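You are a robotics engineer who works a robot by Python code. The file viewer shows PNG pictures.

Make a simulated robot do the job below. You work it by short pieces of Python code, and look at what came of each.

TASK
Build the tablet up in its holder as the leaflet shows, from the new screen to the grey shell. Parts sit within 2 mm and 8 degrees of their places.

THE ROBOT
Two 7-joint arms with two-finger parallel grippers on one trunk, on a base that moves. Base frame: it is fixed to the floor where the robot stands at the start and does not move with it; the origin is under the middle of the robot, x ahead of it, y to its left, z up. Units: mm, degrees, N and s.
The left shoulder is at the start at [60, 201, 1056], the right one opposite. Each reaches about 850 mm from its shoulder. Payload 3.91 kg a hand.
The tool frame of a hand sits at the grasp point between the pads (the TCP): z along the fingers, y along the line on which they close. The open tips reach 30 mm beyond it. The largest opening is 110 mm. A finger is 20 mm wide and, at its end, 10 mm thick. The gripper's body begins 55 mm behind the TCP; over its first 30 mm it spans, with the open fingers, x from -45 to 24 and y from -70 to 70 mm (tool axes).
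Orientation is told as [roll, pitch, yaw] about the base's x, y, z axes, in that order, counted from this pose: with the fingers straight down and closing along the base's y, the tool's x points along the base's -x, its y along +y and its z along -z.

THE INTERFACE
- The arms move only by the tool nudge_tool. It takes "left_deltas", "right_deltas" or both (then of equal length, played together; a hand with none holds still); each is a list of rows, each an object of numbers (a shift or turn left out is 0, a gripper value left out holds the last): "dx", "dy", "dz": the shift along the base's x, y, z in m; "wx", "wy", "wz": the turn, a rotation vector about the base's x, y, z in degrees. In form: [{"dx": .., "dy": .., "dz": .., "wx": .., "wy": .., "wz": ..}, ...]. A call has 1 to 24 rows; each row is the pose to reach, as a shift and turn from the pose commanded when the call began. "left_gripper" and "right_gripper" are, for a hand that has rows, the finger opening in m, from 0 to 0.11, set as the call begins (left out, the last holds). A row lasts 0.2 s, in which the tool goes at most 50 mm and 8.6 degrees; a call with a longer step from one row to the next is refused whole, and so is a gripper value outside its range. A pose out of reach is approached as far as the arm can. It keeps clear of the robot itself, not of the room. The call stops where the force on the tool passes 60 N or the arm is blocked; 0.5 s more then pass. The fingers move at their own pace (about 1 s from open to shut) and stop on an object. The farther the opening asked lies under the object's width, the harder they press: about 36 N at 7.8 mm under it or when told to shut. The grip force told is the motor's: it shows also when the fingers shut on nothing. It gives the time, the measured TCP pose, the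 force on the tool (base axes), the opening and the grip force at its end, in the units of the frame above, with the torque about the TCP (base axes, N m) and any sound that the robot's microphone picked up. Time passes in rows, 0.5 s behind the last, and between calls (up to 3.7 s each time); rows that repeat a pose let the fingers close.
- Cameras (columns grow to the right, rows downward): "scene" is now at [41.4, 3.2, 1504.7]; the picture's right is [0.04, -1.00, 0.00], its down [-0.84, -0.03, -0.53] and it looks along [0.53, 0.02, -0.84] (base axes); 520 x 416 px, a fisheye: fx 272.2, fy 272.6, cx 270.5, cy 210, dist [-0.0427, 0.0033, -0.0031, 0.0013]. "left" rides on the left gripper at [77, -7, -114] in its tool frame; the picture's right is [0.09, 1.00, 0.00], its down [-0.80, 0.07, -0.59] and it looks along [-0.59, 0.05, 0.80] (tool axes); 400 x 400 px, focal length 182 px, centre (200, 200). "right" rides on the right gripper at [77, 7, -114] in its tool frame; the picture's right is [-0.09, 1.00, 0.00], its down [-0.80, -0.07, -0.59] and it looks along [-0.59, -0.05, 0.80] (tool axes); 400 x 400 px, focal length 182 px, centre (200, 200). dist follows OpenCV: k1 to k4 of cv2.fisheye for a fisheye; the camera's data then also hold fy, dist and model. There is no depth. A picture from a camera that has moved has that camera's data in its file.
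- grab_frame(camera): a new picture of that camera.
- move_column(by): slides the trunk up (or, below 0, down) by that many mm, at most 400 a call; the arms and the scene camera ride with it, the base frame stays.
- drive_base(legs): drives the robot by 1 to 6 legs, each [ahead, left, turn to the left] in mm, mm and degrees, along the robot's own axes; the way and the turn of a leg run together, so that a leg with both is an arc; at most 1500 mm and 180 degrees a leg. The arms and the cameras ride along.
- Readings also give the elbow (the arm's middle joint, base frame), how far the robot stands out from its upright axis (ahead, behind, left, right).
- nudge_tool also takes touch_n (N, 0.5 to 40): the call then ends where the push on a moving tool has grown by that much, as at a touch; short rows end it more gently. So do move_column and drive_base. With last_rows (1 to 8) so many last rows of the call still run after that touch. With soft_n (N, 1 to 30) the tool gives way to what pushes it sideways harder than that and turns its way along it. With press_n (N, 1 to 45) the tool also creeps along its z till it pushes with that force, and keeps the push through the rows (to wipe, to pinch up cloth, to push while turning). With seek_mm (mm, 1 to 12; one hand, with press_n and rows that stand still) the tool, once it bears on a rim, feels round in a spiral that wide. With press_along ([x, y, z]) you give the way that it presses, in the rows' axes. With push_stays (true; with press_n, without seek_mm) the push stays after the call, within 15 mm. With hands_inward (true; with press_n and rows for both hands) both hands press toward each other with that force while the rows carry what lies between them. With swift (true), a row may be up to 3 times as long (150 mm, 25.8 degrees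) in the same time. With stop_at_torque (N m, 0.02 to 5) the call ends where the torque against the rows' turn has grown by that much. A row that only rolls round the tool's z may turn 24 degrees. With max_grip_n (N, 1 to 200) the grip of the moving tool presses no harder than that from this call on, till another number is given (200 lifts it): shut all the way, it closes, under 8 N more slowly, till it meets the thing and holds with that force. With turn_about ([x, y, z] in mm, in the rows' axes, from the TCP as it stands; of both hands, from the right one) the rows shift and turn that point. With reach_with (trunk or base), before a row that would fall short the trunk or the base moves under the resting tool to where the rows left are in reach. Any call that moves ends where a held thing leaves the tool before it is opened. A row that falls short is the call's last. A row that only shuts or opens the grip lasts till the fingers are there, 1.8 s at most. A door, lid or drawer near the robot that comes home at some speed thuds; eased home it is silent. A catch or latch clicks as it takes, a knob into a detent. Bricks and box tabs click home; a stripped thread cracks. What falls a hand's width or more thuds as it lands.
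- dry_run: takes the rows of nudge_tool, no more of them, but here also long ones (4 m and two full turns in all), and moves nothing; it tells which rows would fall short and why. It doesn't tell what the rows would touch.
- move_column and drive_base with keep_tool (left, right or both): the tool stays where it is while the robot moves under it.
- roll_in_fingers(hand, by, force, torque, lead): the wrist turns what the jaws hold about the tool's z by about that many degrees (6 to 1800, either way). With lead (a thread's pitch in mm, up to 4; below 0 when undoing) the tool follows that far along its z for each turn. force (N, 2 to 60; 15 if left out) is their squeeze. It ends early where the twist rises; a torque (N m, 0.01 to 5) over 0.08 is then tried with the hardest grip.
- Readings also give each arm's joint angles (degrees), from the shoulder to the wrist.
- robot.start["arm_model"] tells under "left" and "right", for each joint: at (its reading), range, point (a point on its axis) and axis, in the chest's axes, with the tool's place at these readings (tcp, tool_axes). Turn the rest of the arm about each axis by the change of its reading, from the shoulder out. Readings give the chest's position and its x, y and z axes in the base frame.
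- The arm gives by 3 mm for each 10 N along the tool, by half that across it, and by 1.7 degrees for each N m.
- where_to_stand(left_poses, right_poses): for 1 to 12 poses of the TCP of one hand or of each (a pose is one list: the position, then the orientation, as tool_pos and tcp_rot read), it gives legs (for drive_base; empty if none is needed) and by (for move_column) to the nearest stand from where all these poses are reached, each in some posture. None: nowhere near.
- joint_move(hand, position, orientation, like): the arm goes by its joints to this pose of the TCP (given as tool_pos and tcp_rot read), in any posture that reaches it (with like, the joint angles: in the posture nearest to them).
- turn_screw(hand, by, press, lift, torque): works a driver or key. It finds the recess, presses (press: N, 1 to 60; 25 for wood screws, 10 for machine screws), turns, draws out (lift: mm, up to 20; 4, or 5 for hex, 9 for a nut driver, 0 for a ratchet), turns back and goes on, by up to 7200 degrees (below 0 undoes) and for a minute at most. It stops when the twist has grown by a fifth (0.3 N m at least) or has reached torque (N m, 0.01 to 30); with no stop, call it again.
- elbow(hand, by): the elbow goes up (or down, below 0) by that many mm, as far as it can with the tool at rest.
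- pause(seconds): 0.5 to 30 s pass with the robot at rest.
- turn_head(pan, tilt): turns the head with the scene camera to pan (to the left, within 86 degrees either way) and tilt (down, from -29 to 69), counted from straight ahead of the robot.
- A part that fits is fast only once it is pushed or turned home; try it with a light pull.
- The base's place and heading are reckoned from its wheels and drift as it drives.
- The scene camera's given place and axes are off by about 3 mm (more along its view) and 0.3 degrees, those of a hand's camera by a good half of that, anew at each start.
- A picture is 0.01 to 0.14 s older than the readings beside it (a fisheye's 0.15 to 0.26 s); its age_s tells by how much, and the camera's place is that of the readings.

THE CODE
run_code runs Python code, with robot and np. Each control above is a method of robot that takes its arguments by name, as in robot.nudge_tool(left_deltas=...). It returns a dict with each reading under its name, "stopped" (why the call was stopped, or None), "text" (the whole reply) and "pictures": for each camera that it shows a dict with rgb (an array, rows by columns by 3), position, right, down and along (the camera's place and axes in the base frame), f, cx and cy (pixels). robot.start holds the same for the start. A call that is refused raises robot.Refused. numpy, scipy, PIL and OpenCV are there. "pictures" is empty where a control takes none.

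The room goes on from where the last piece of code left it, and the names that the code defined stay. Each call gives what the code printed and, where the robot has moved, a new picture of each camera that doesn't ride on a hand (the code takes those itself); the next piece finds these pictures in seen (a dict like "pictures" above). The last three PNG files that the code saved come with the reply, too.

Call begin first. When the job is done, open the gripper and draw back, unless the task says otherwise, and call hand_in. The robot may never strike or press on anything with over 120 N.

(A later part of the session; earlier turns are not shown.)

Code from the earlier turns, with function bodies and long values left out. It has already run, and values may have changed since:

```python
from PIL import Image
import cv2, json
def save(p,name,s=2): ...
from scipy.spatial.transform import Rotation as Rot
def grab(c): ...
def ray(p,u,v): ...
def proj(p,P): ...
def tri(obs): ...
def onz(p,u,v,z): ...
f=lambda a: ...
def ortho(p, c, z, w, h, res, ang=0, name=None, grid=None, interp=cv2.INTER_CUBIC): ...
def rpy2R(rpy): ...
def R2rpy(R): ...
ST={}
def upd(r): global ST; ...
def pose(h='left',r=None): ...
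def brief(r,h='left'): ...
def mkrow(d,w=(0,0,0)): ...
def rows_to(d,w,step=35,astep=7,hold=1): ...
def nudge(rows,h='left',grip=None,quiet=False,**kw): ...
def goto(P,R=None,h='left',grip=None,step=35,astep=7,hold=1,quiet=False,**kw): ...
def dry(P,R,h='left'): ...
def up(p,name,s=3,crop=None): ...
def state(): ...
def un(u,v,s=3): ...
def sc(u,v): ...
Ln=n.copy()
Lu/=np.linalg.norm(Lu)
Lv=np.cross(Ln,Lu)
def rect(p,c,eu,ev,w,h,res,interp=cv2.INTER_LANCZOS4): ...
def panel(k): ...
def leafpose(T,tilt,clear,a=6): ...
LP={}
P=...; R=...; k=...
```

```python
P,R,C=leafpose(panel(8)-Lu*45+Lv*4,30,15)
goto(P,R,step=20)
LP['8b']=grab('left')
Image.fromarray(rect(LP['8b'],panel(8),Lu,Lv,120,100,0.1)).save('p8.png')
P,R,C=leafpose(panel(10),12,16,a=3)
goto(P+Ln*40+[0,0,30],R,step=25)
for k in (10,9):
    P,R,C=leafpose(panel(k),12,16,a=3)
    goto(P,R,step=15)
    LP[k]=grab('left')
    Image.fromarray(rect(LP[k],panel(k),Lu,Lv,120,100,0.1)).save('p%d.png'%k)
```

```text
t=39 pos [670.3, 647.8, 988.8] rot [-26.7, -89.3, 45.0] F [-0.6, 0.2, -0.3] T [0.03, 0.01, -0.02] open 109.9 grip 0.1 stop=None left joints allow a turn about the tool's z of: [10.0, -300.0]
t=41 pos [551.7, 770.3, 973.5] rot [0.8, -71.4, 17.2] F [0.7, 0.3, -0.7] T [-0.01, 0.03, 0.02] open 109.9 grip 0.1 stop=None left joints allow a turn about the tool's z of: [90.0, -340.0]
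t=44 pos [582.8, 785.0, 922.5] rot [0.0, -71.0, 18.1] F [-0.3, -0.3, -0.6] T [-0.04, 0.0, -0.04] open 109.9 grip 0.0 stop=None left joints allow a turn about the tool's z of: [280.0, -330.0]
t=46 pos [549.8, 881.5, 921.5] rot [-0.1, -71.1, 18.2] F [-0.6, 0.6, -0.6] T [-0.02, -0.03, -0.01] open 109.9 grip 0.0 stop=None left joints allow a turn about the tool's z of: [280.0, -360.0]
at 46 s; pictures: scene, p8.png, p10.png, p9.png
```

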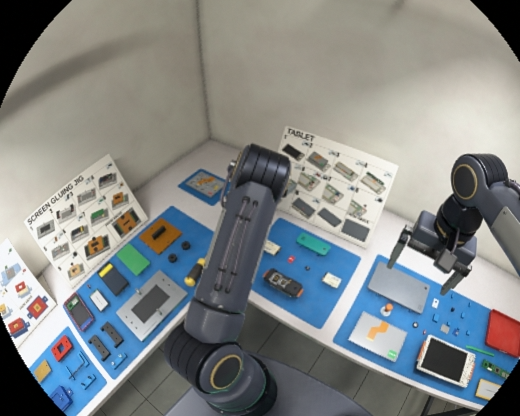

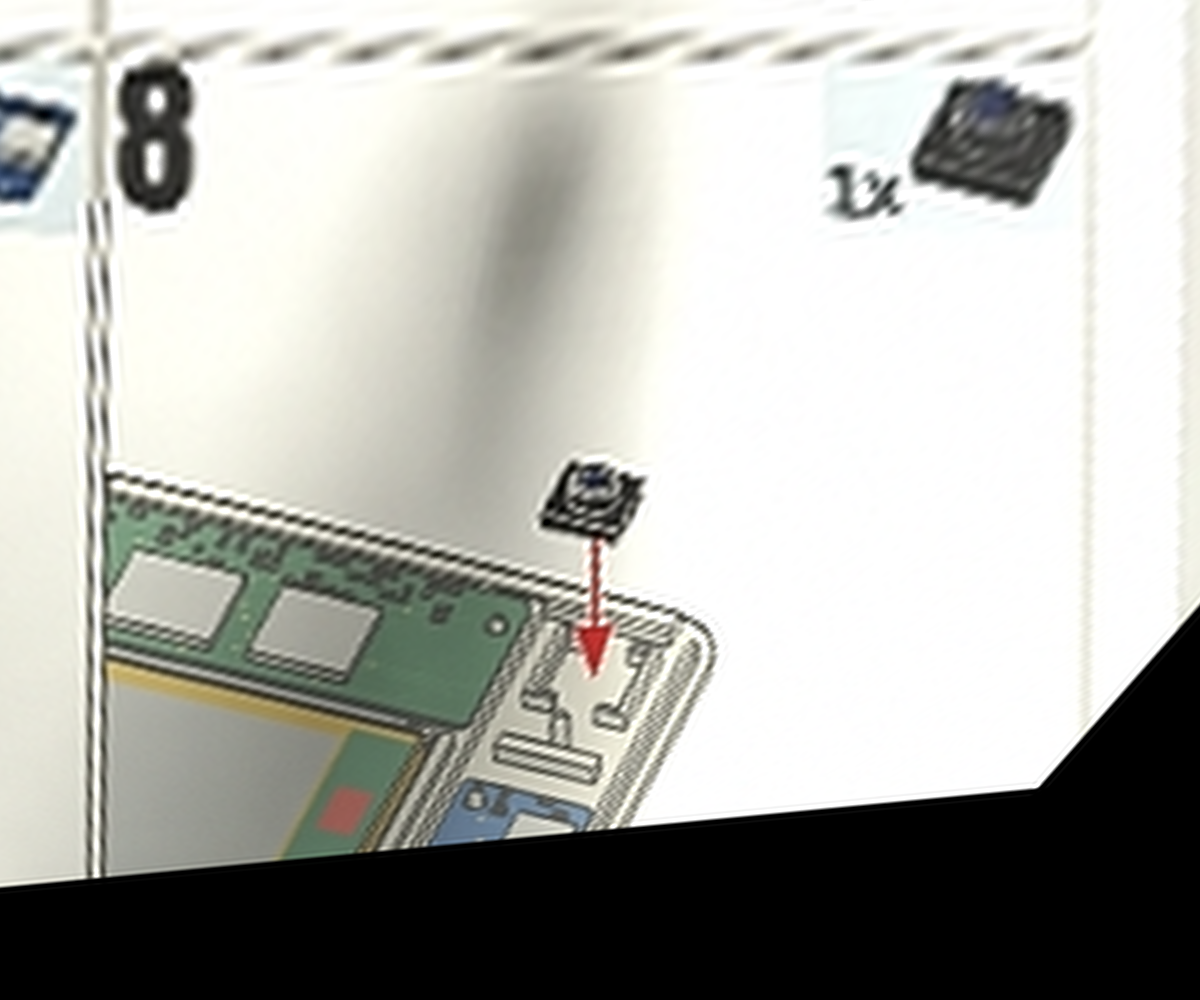

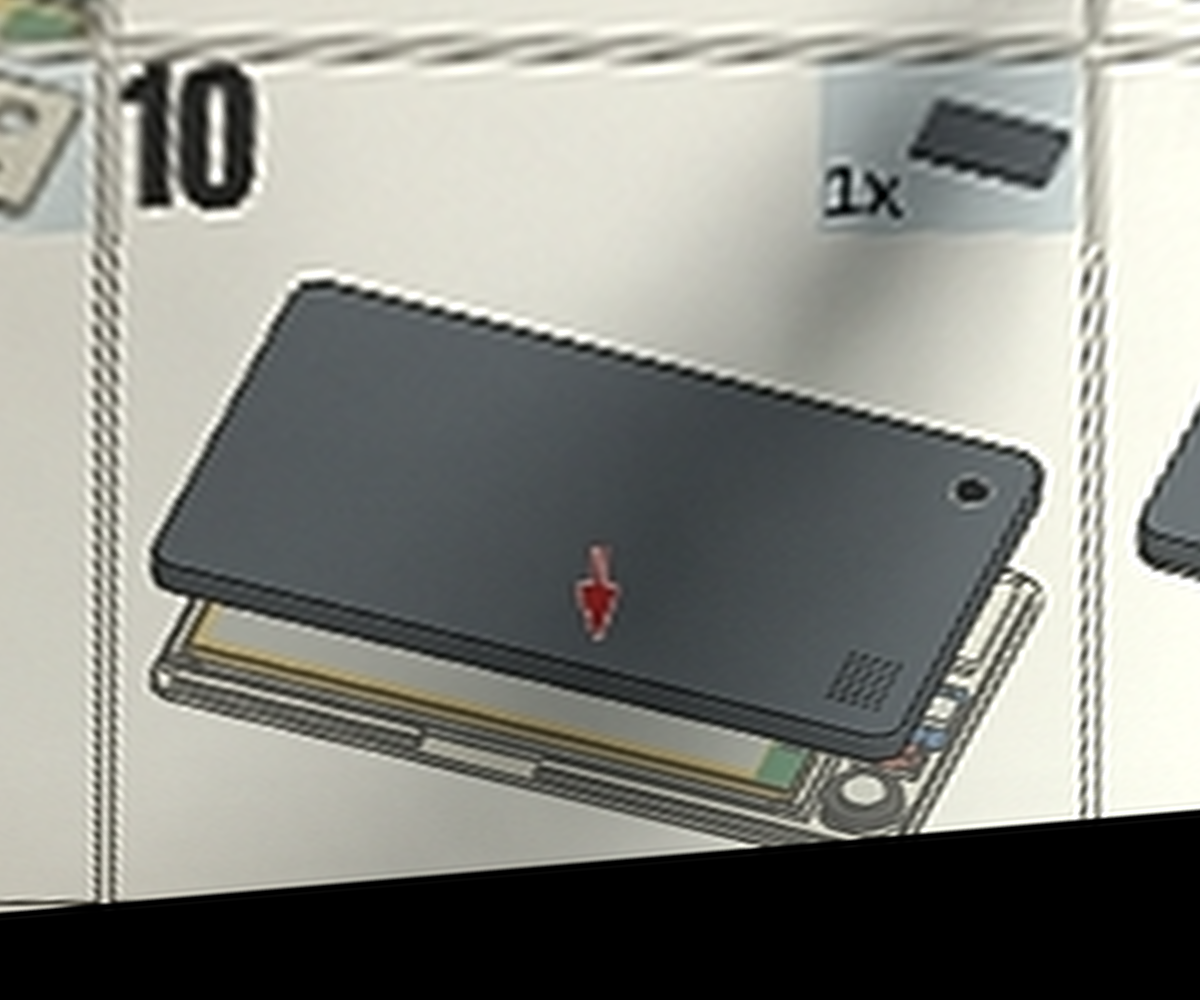

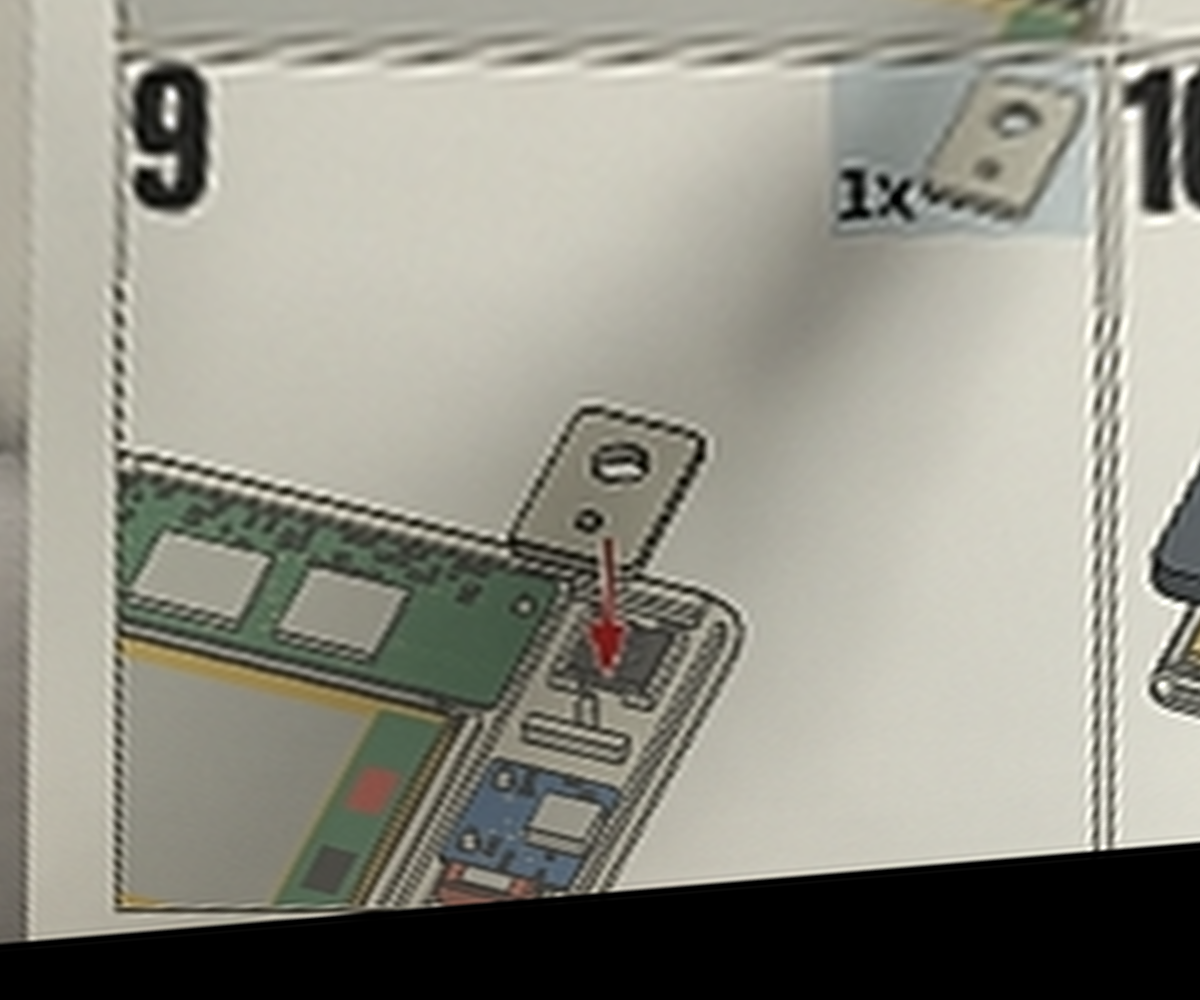

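```python
p,R=pose()
goto(p+Ln*90+[0,0,60],R,step=25)
goto([420,700,1100],rpy2R([0,0,16]))
print(ST['text'])
```

```text
t=49 pos [477.8, 855.7, 1029.6] rot [-0.4, -71.5, 18.6] F [0.1, 0.0, -0.6] T [0.0, -0.01, 0.0] open 109.9 grip 0.0 stop=None left joints allow a turn about the tool's z of: [300.0, -350.0]
t=52 pos [419.4, 701.4, 1099.7] rot [0.2, 0.1, 15.9] F [-0.7, -0.2, 0.5] T [0.04, 0.02, 0.01] open 109.9 grip 0.1 stop=None left joints allow a turn about the tool's z of: [320.0, -40.0]
t: 52.3
left_tool_pos: [419.4, 701.4, 1099.7]
left_tcp_rot: [0.2, 0.1, 15.9]
left_wrist_force: [-0.7, -0.2, 0.5]
left_ft_torque: [0.04, 0.02, 0.01]
left_opening: 109.9
left_finger_force: 0.1
left_joint angles: [-45.2, 50.1, -95.5, 80.9, -144.2, -86.6, 138.0]
left_elbow: [254.0, 435.3, 1321.8]
right_tool_pos: [420.6, 320.3, 1157.4]
right_tcp_rot: [0.0, 0.1, 15.8]
right_wrist_force: [0.4, -0.7, -0.3]
right_ft_torque: [-0.01, -0.02, -0.04]
right_opening: 110.0
right_finger_force: 0.2
right_joint angles: [-21.7, 17.5, 21.0, 89.6, -20.8, 88.3, 45.9]
right_elbow: [272.5, 44.5, 1373.2]
left joints allow a turn about the tool's z of: [320.0, -40.0]
trunk travel left (down, up): [-500.0, 90.0]
robot x, y, heading: [45.3, 272.2, 15.6]
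stands out: [529.0, 287.0, 382.0, 352.0]
chest position: [47.5, 271.0, 1056.2]
chest axes: [[0.9623, 0.272, -0.0018], [-0.272, 0.9623, -0.0001], [0.0017, 0.0006, 1.0]]
head pan, tilt: [35.0, 45.0]
at 52 s; pictures: scene
```

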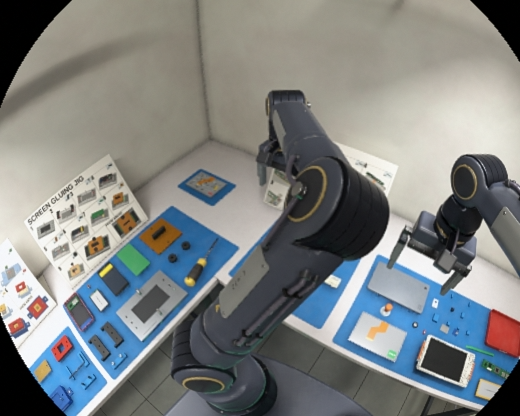

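```python
r=robot.turn_head(pan=0,tilt=55)
r=upd(robot.drive_base(legs=[[-10,-440,0.6]])); print(r['text'])
```

```text
t: 56.7
left_tool_pos: [531.6, 267.6, 1098.5]
left_tcp_rot: [0.1, 0.1, 16.8]
left_wrist_force: [0.9, -0.7, 0.3]
left_ft_torque: [-0.01, 0.01, 0.0]
left_opening: 109.9
left_finger_force: 0.0
left_joint angles: [-45.2, 50.2, -95.5, 80.9, -144.1, -86.5, 138.0]
left_elbow: [367.9, -0.3, 1322.3]
right_tool_pos: [537.9, -111.5, 1157.5]
right_tcp_rot: [0.0, 0.1, 16.5]
right_wrist_force: [0.3, -0.3, 0.3]
right_ft_torque: [0.02, 0.01, 0.0]
right_opening: 110.0
right_finger_force: 0.1
right_joint angles: [-21.7, 17.5, 21.0, 89.6, -20.8, 88.3, 45.9]
right_elbow: [390.9, -389.8, 1369.6]
trunk travel left (down, up): [-501.0, 89.0]
robot x, y, heading: [161.7, -167.1, 16.8]
stands out: [529.0, 287.0, 382.0, 352.0]
chest position: [166.1, -166.8, 1055.1]
chest axes: [[0.9585, 0.2851, -0.0018], [-0.2851, 0.9585, 0.0001], [0.0017, 0.0004, 1.0]]
head pan, tilt: [-0.1, 55.1]
at 57 s; pictures: scene
```

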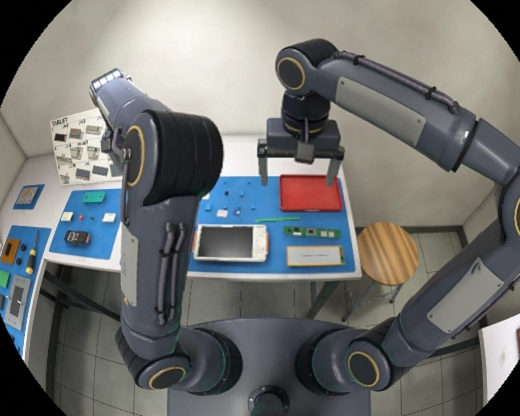

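```python
TA=16.4
RT=Rot.from_euler('z',TA,degrees=True).as_matrix()
def B(p): return RT@np.array(p,float)
def T(p): return RT.T@np.array(p,float)
def Rd(yaw=0,pitch=0,roll=0): return RT@rpy2R([roll,pitch,yaw])
goto(B([430,-580,1160]),Rd(),h='right')
print(ST['right_elbow'],ST['right_joint angles'])
r=upd(robot.joint_move(hand='left',position=list(B([520,110,1130])),orientation=[0,0,TA],like=[4.2,7.7,-0.2,89.5,-20.2,81.7,-1.7])); print(r['text'])
```

```text
t=60 pos [577.0, -437.7, 1160.2] rot [0.0, 0.1, 16.5] F [-0.6, 0.6, -0.7] T [-0.01, 0.0, 0.0] open 110.0 grip 0.0 stop=None right joints allow a turn about the tool's z of: [190.0, -160.0]
[266.5, -463.5, 1375.4] [5.8, -8.1, -5.8, 95.1, -20.5, 88.9, -11.9]
t: 65.6
left_tool_pos: [466.4, 252.9, 1129.9]
left_tcp_rot: [0.0, -0.1, 16.4]
left_wrist_force: [0.5, 0.5, -0.6]
left_ft_torque: [0.02, 0.03, 0.0]
left_opening: 109.9
left_finger_force: 0.0
left_joint angles: [-0.5, 6.7, -2.7, 89.7, -19.9, 83.0, -0.1]
left_elbow: [169.7, 164.3, 1373.6]
right_tool_pos: [576.7, -435.8, 1161.2]
right_tcp_rot: [0.0, 0.1, 16.5]
right_wrist_force: [-0.1, -0.2, -0.2]
right_ft_torque: [-0.01, 0.02, 0.0]
right_opening: 110.0
right_finger_force: 0.1
right_joint angles: [5.8, -8.1, -5.8, 95.1, -20.5, 88.9, -11.8]
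right_elbow: [266.5, -463.5, 1375.4]
trunk travel left (down, up): [-501.0, 89.0]
robot x, y, heading: [161.6, -166.9, 16.8]
stands out: [456.0, 287.0, 386.0, 446.0]
chest position: [165.9, -166.9, 1057.0]
chest axes: [[0.9585, 0.2852, -0.0011], [-0.2852, 0.9585, 0.0001], [0.001, 0.0002, 1.0]]
head pan, tilt: [-0.1, 55.1]
at 66 s; pictures: scene
```

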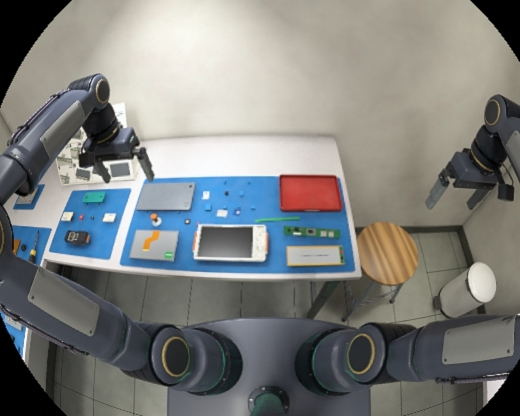

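```python
def shot(h='left'):
    p=dict(grab(h)); p['tcp']=np.array(ST[h+'_tool_pos']); p['rpy']=list(ST[h+'_tcp_rot']); p['open']=ST[h+'_opening']; ALL.append(p); return p
ALL=[]
def orthoT(p,cx,cy,z,w,h,res,name=None,grid=None):
    return ortho(p,B([cx,cy,0])[:2],z,w,h,res,TA,name,grid,cv2.INTER_LANCZOS4)
V={}
goto(B([620,150,950]),Rd()); V['a']=shot(); up(V['a'],'a.png')
goto(B([660,-60,930]),Rd()); V['b']=shot(); up(V['b'],'b.png')
goto(B([570,-300,930]),Rd()); V['c']=shot(); up(V['c'],'c.png')
```

```text
t=68 pos [548.9, 318.7, 948.1] rot [0.1, 0.1, 16.4] F [-0.2, 0.1, -0.6] T [0.01, 0.0, 0.01] open 109.9 grip 0.0 stop=None left joints allow a turn about the tool's z of: [180.0, -230.0]
t=70 pos [654.7, 129.9, 930.8] rot [0.1, 0.1, 16.4] F [-0.1, -0.5, -0.5] T [0.0, -0.02, 0.0] open 109.9 grip 0.1 stop=None left joints allow a turn about the tool's z of: [210.0, -200.0]
t=73 pos [635.0, -127.1, 930.9] rot [-0.2, 0.2, 16.5] F [-0.1, 0.2, -0.8] T [0.0, 0.02, -0.02] open 109.9 grip 0.0 stop=None left joints allow a turn about the tool's z of: [240.0, -170.0]
at 73 s; pictures: scene, a.png, b.png, c.png
```

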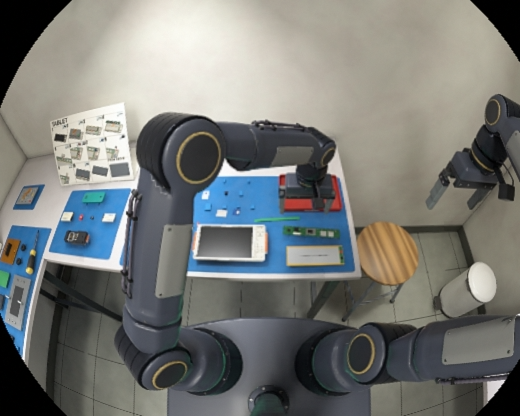

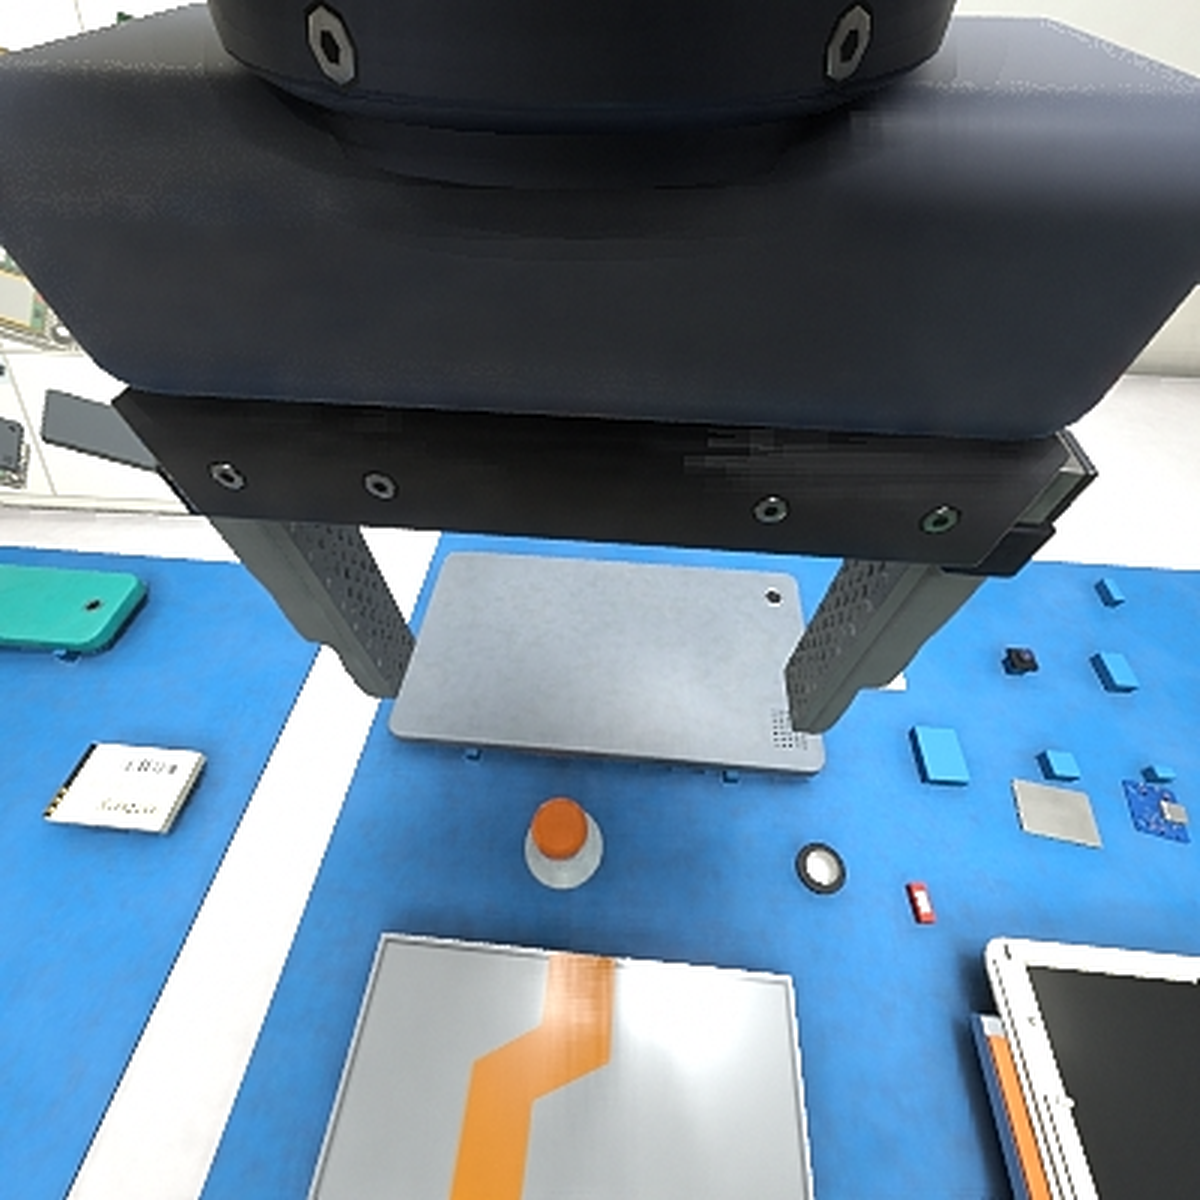

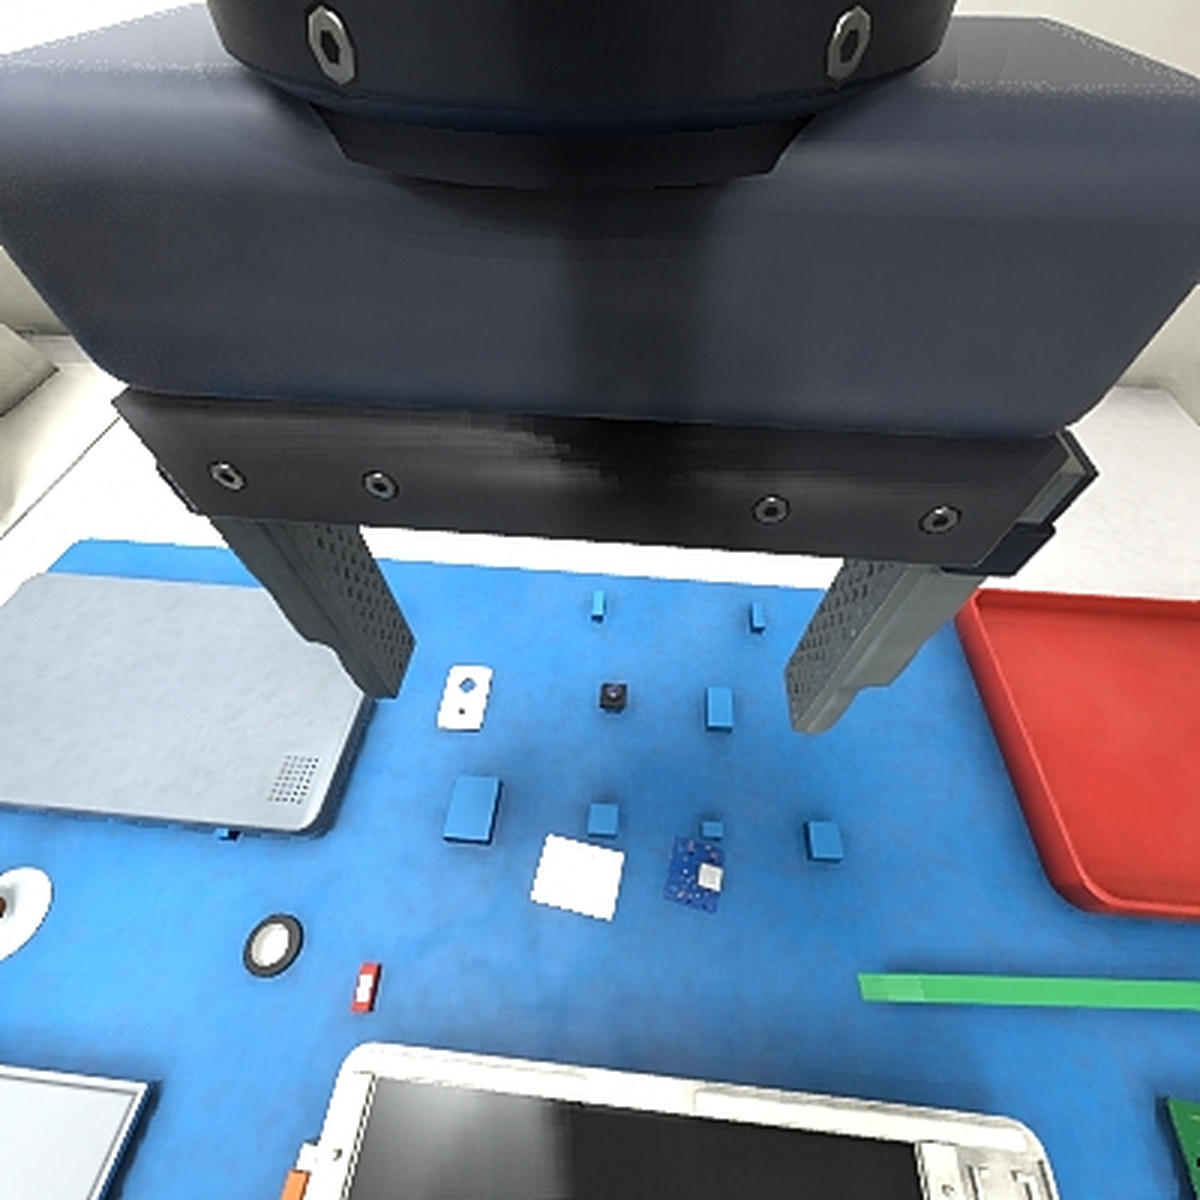

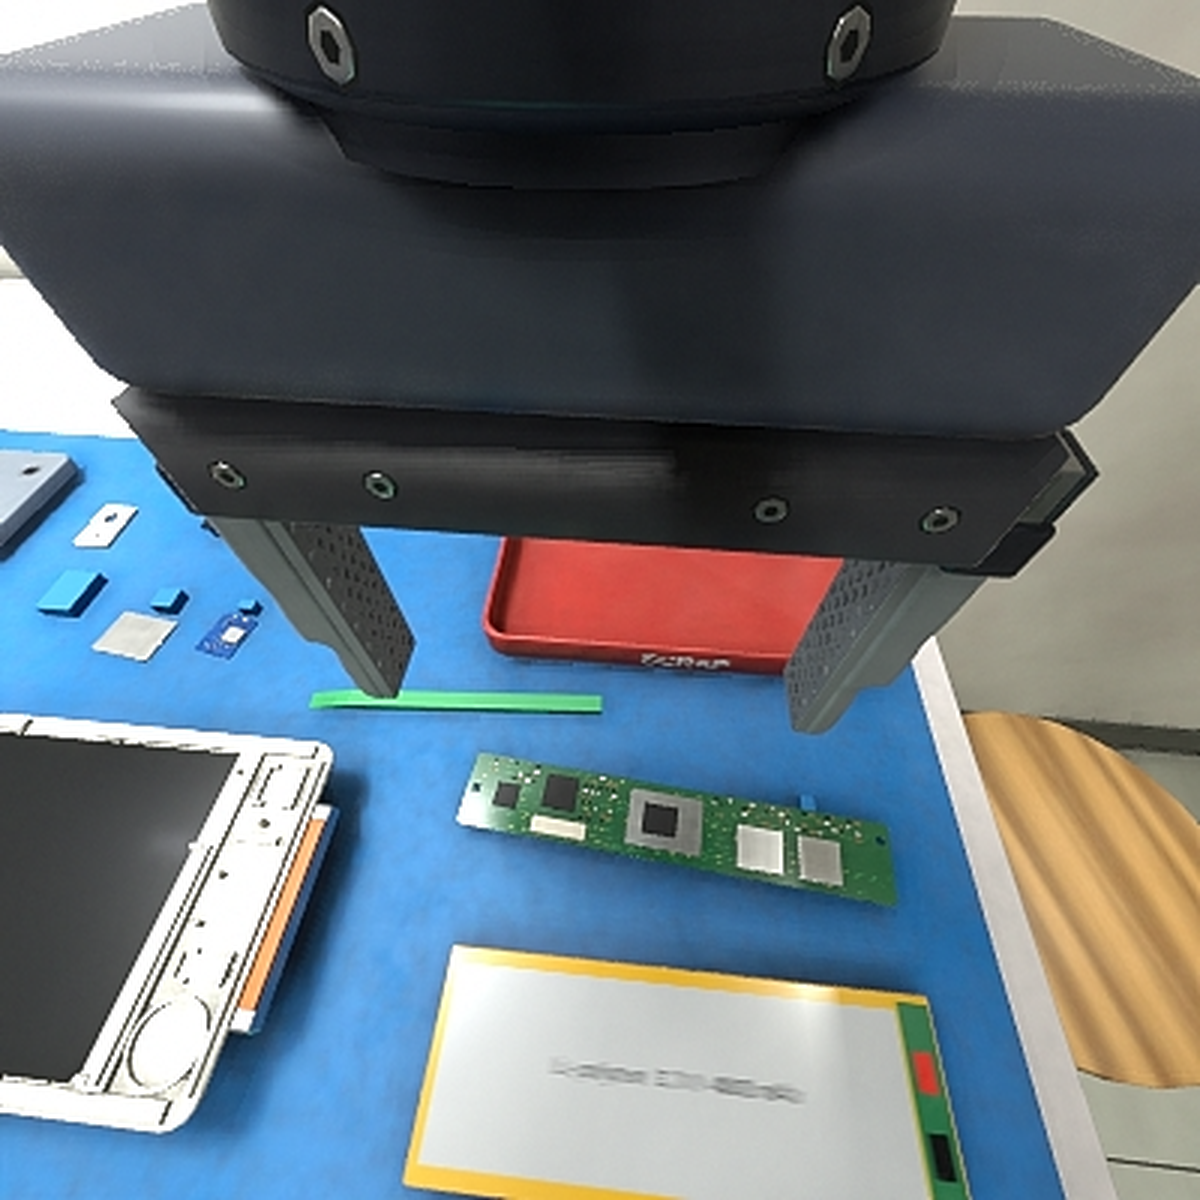

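```python
def lookpose(Tg,tilt=0,yaw=0,tipz=850,a=8):
    # Tg in table frame; tilt leans the fingers away so the camera comes low
    R=Rd(yaw,-tilt)
    d=R[:,2]*np.cos(np.radians(a))-R[:,0]*np.sin(np.radians(a))
    cam=R@np.array([77,-7,-114.]); tip=R@np.array([10,0,30.])
    zc=tipz+(cam-tip)[2]
    Tb=B(Tg); C=Tb-d*(zc-Tb[2])/(-d[2])
    return C-cam,R
def look(Tg,tilt=0,yaw=0,tipz=850,a=8,**kw):
    P,R=lookpose(Tg,tilt,yaw,tipz,a); goto(P,R,quiet=True,**kw)
    if ST['stopped']: brief(ST)
    return shot()
V['h0']=look([525,-175,828],0,0,855); up(V['h0'],'a.png')
orthoT(V['h0'],525,-150,826,150,130,0.125,'b.png',10)
V['h1']=look([525,-175,828],25,0,855); 
orthoT(V['h1'],525,-150,826,150,130,0.125,'c.png',10)
```

```text
at 77 s; pictures: scene, a.png, b.png, c.png
```

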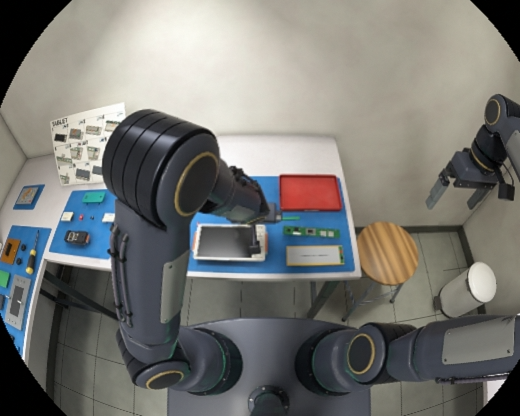

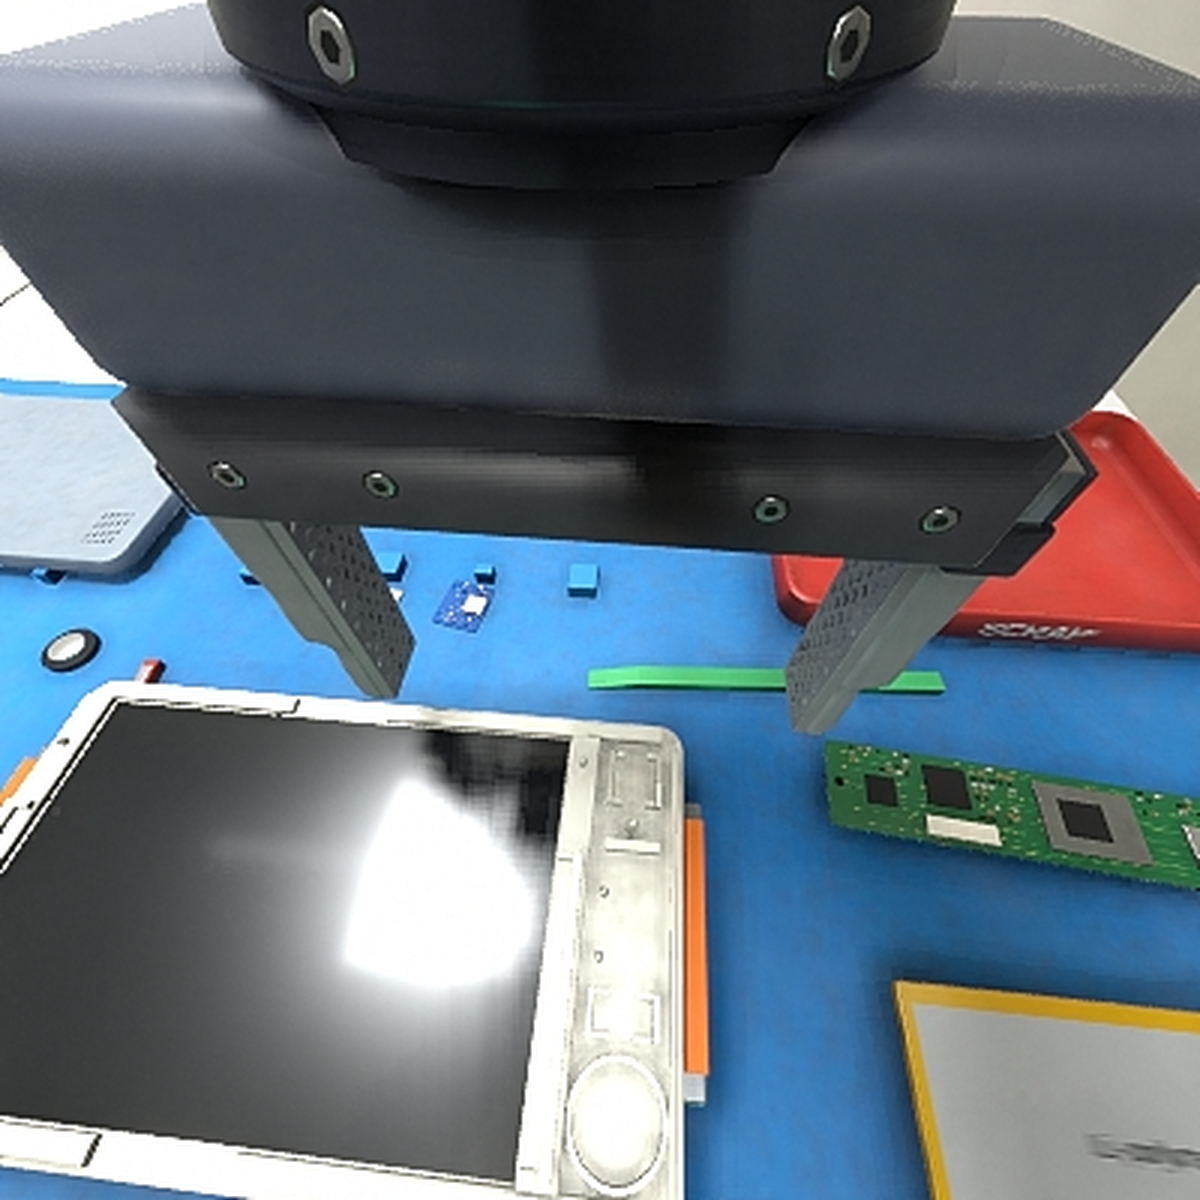

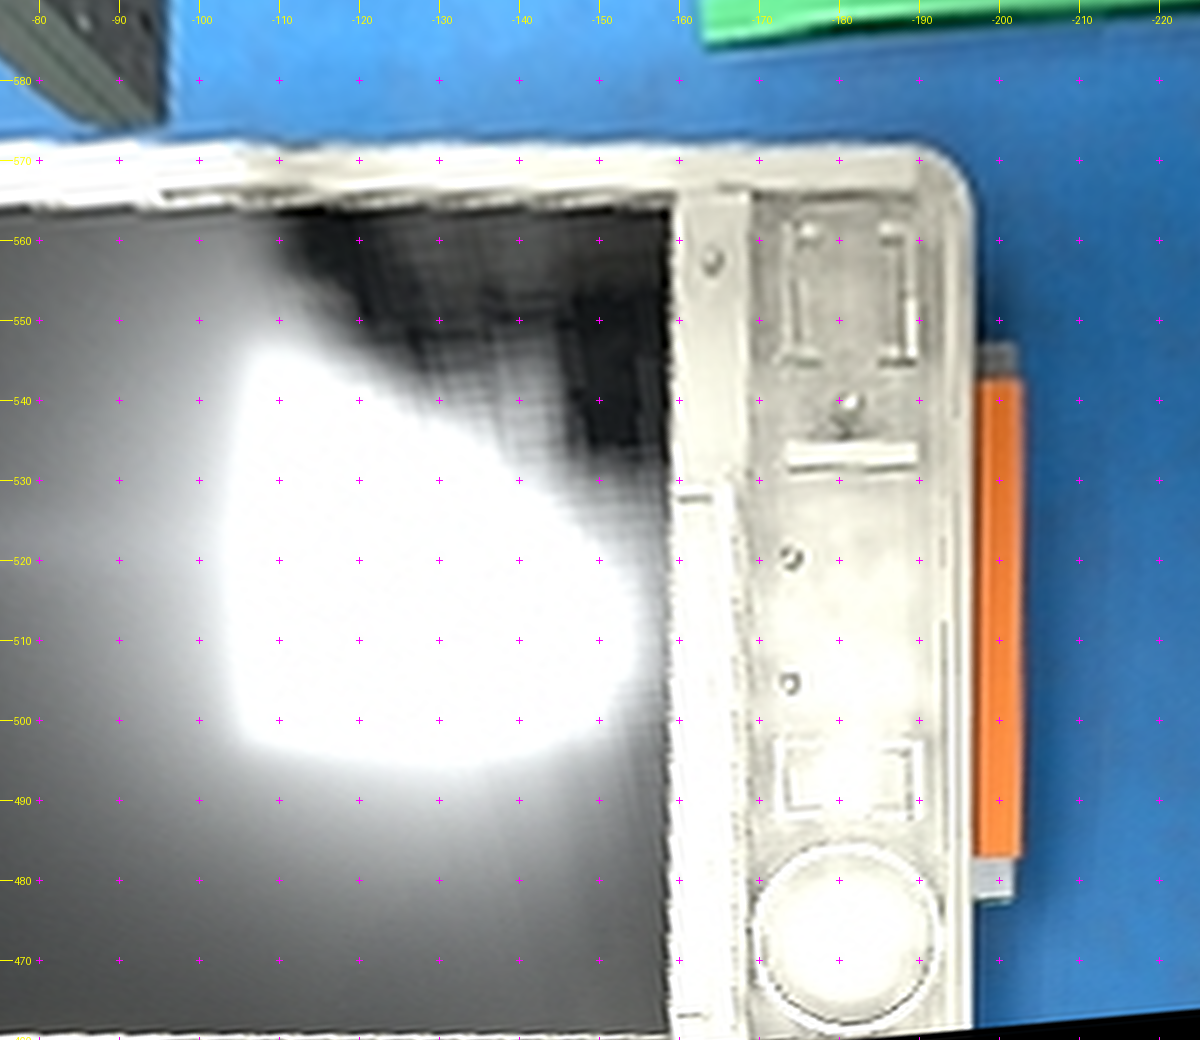

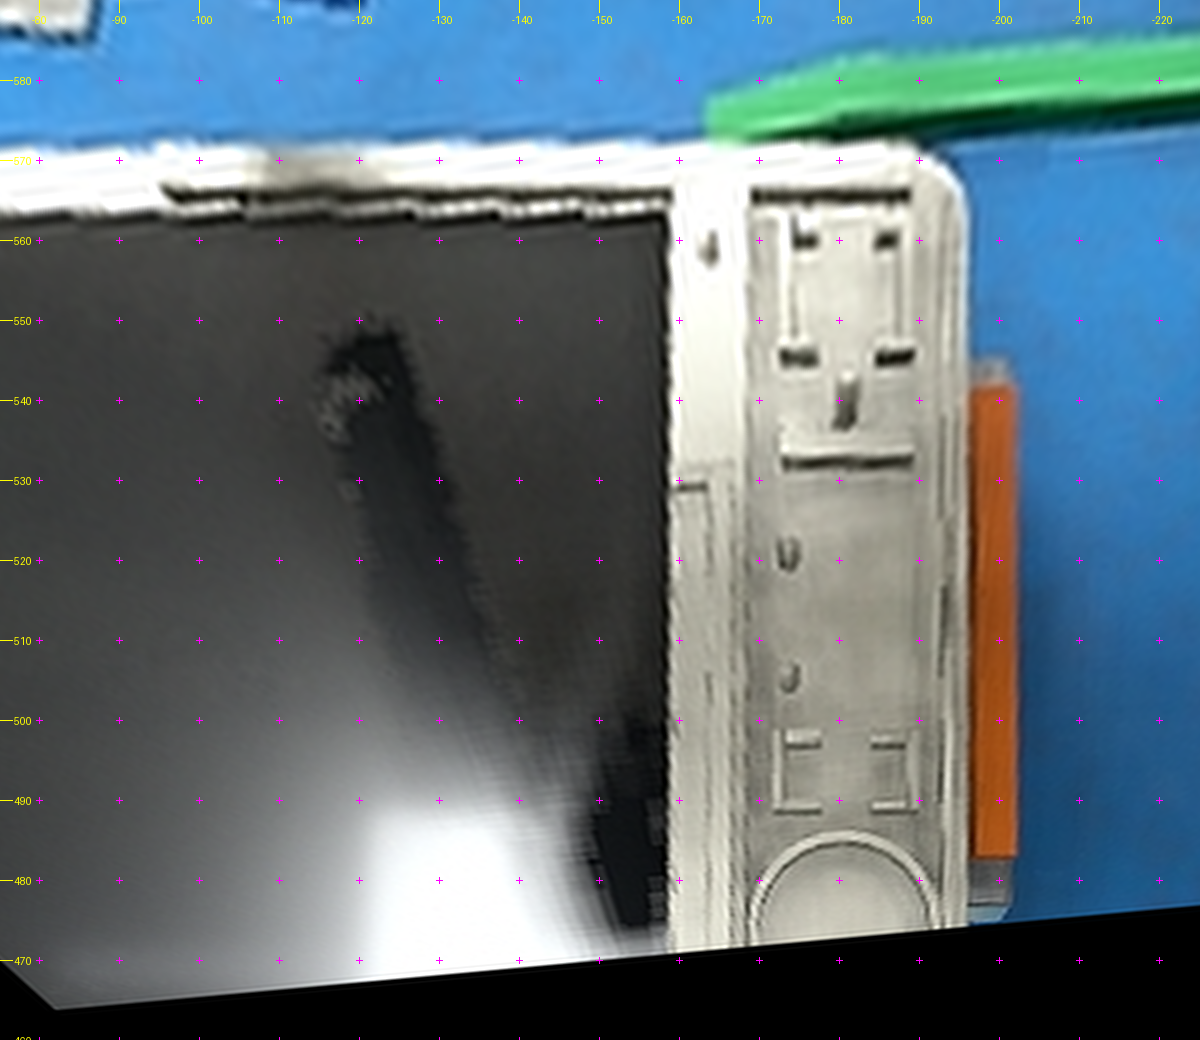

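```python
CAL=[V['h0'],V['h1']]
seq=[([525,-180,828],25,30),([525,-180,828],0,45),([525,-180,828],0,90),([525,-180,828],22,90),([520,-180,828],0,135),
     ([540,-300,815],0,90),([540,-300,815],0,45),([540,-300,815],0,0),([540,-300,815],25,0),([540,-300,815],0,-45),([540,-300,815],0,-90),
     ([525,-180,828],0,-90),([525,-180,828],22,-90),([525,-180,828],25,-45),([525,-180,828],0,-45),([525,-180,828],-15,0)]
for tg,ti,ya in seq:
    CAL.append(look(tg,ti,ya,860))
    print(ti,ya,T(ST['left_tool_pos']).round(1),ST['left_joint angles'],ST['left_wrist_force'])
ims=[np.array(orthoT(p,520,-180,826,50,130,0.2)) for p in CAL if np.linalg.norm(1)]
Image.fromarray(np.vstack([np.hstack([ims[i] for i in (0,1,2,3,4,5)]),np.hstack([ims[i] for i in (6,13,14,15,16,17)])])).save('a.png')
```

```text
25 30 [ 548.9 -159.6  889.2] [-60.4, 51.9, -35.7, 112.6, -28.7, 24.4, 88.8] [-1.5, 0.1, 0.0]
0 45 [ 555.9 -136.4  890.7] [-32.9, 44.2, -17.6, 102.4, -10.5, 41.4, 72.4] [-0.4, 0.4, 0.0]
0 90 [ 520.3 -130.7  890.1] [-43.7, 43.2, -30.1, 110.3, 2.1, 37.6, 107.9] [0.0, 0.3, 0.0]
22 90 [ 517.3 -145.9  891.8] [-58.8, 56.5, -37.8, 101.8, -5.9, 51.5, 123.9] [-0.1, -0.7, 0.2]
0 135 [ 477.7 -147.8  889.9] [-57.9, 45.4, -40.9, 117.0, 16.4, 35.6, 145.1] [0.5, 0.5, 0.2]
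0 90 [ 535.9 -249.   889.8] [-51.2, 54.2, -25.0, 95.1, 4.9, 45.0, 120.0] [0.7, 0.5, 0.1]
0 45 [ 567.3 -260.5  890.3] [-41.6, 56.0, -13.8, 86.5, -7.0, 49.8, 82.6] [-0.2, 0.4, -0.7]
0 0 [ 591.  -293.1  890.2] [-35.5, 60.4, -2.6, 76.8, -17.1, 55.6, 45.1] [0.6, 0.5, -0.5]
25 0 [ 564.5 -292.   892.3] [-58.5, 56.2, -22.5, 100.1, -31.5, 24.4, 70.2] [-0.2, -0.1, -0.3]
0 -45 [ 579.  -332.2  889.3] [-33.5, 63.8, 8.3, 73.1, -27.5, 59.2, 10.1] [-0.4, -1.2, -0.1]
0 -90 [ 546.7 -348.6  891. ] [-30.7, 64.1, 18.9, 76.9, -37.2, 60.7, -24.6] [0.4, 0.4, -0.6]
0 -90 [ 530.9 -231.8  889.7] [-20.1, 50.5, 16.8, 98.2, -39.3, 51.4, -27.9] [0.0, 0.2, 0.8]
22 -90 [ 533.1 -213.7  892.5] [0.8, 46.1, 27.6, 107.3, -32.5, 33.9, -43.8] [-0.1, -1.1, 0.2]
25 -45 [ 552.3 -198.1  890.9] [-26.4, 40.1, -5.1, 115.7, -28.9, 10.1, 2.6] [-0.2, 0.3, 0.3]
0 -45 [ 565.2 -212.8  889.6] [-28.6, 50.2, -0.8, 93.4, -23.2, 48.5, 0.2] [-0.5, 0.2, -0.2]
-15 0 [ 594.7 -171.4  884.5] [-24.1, 56.7, -8.1, 77.9, -7.3, 66.9, 25.1] [0.3, -0.4, 1.1]
at 112 s; pictures: scene, a.png
```

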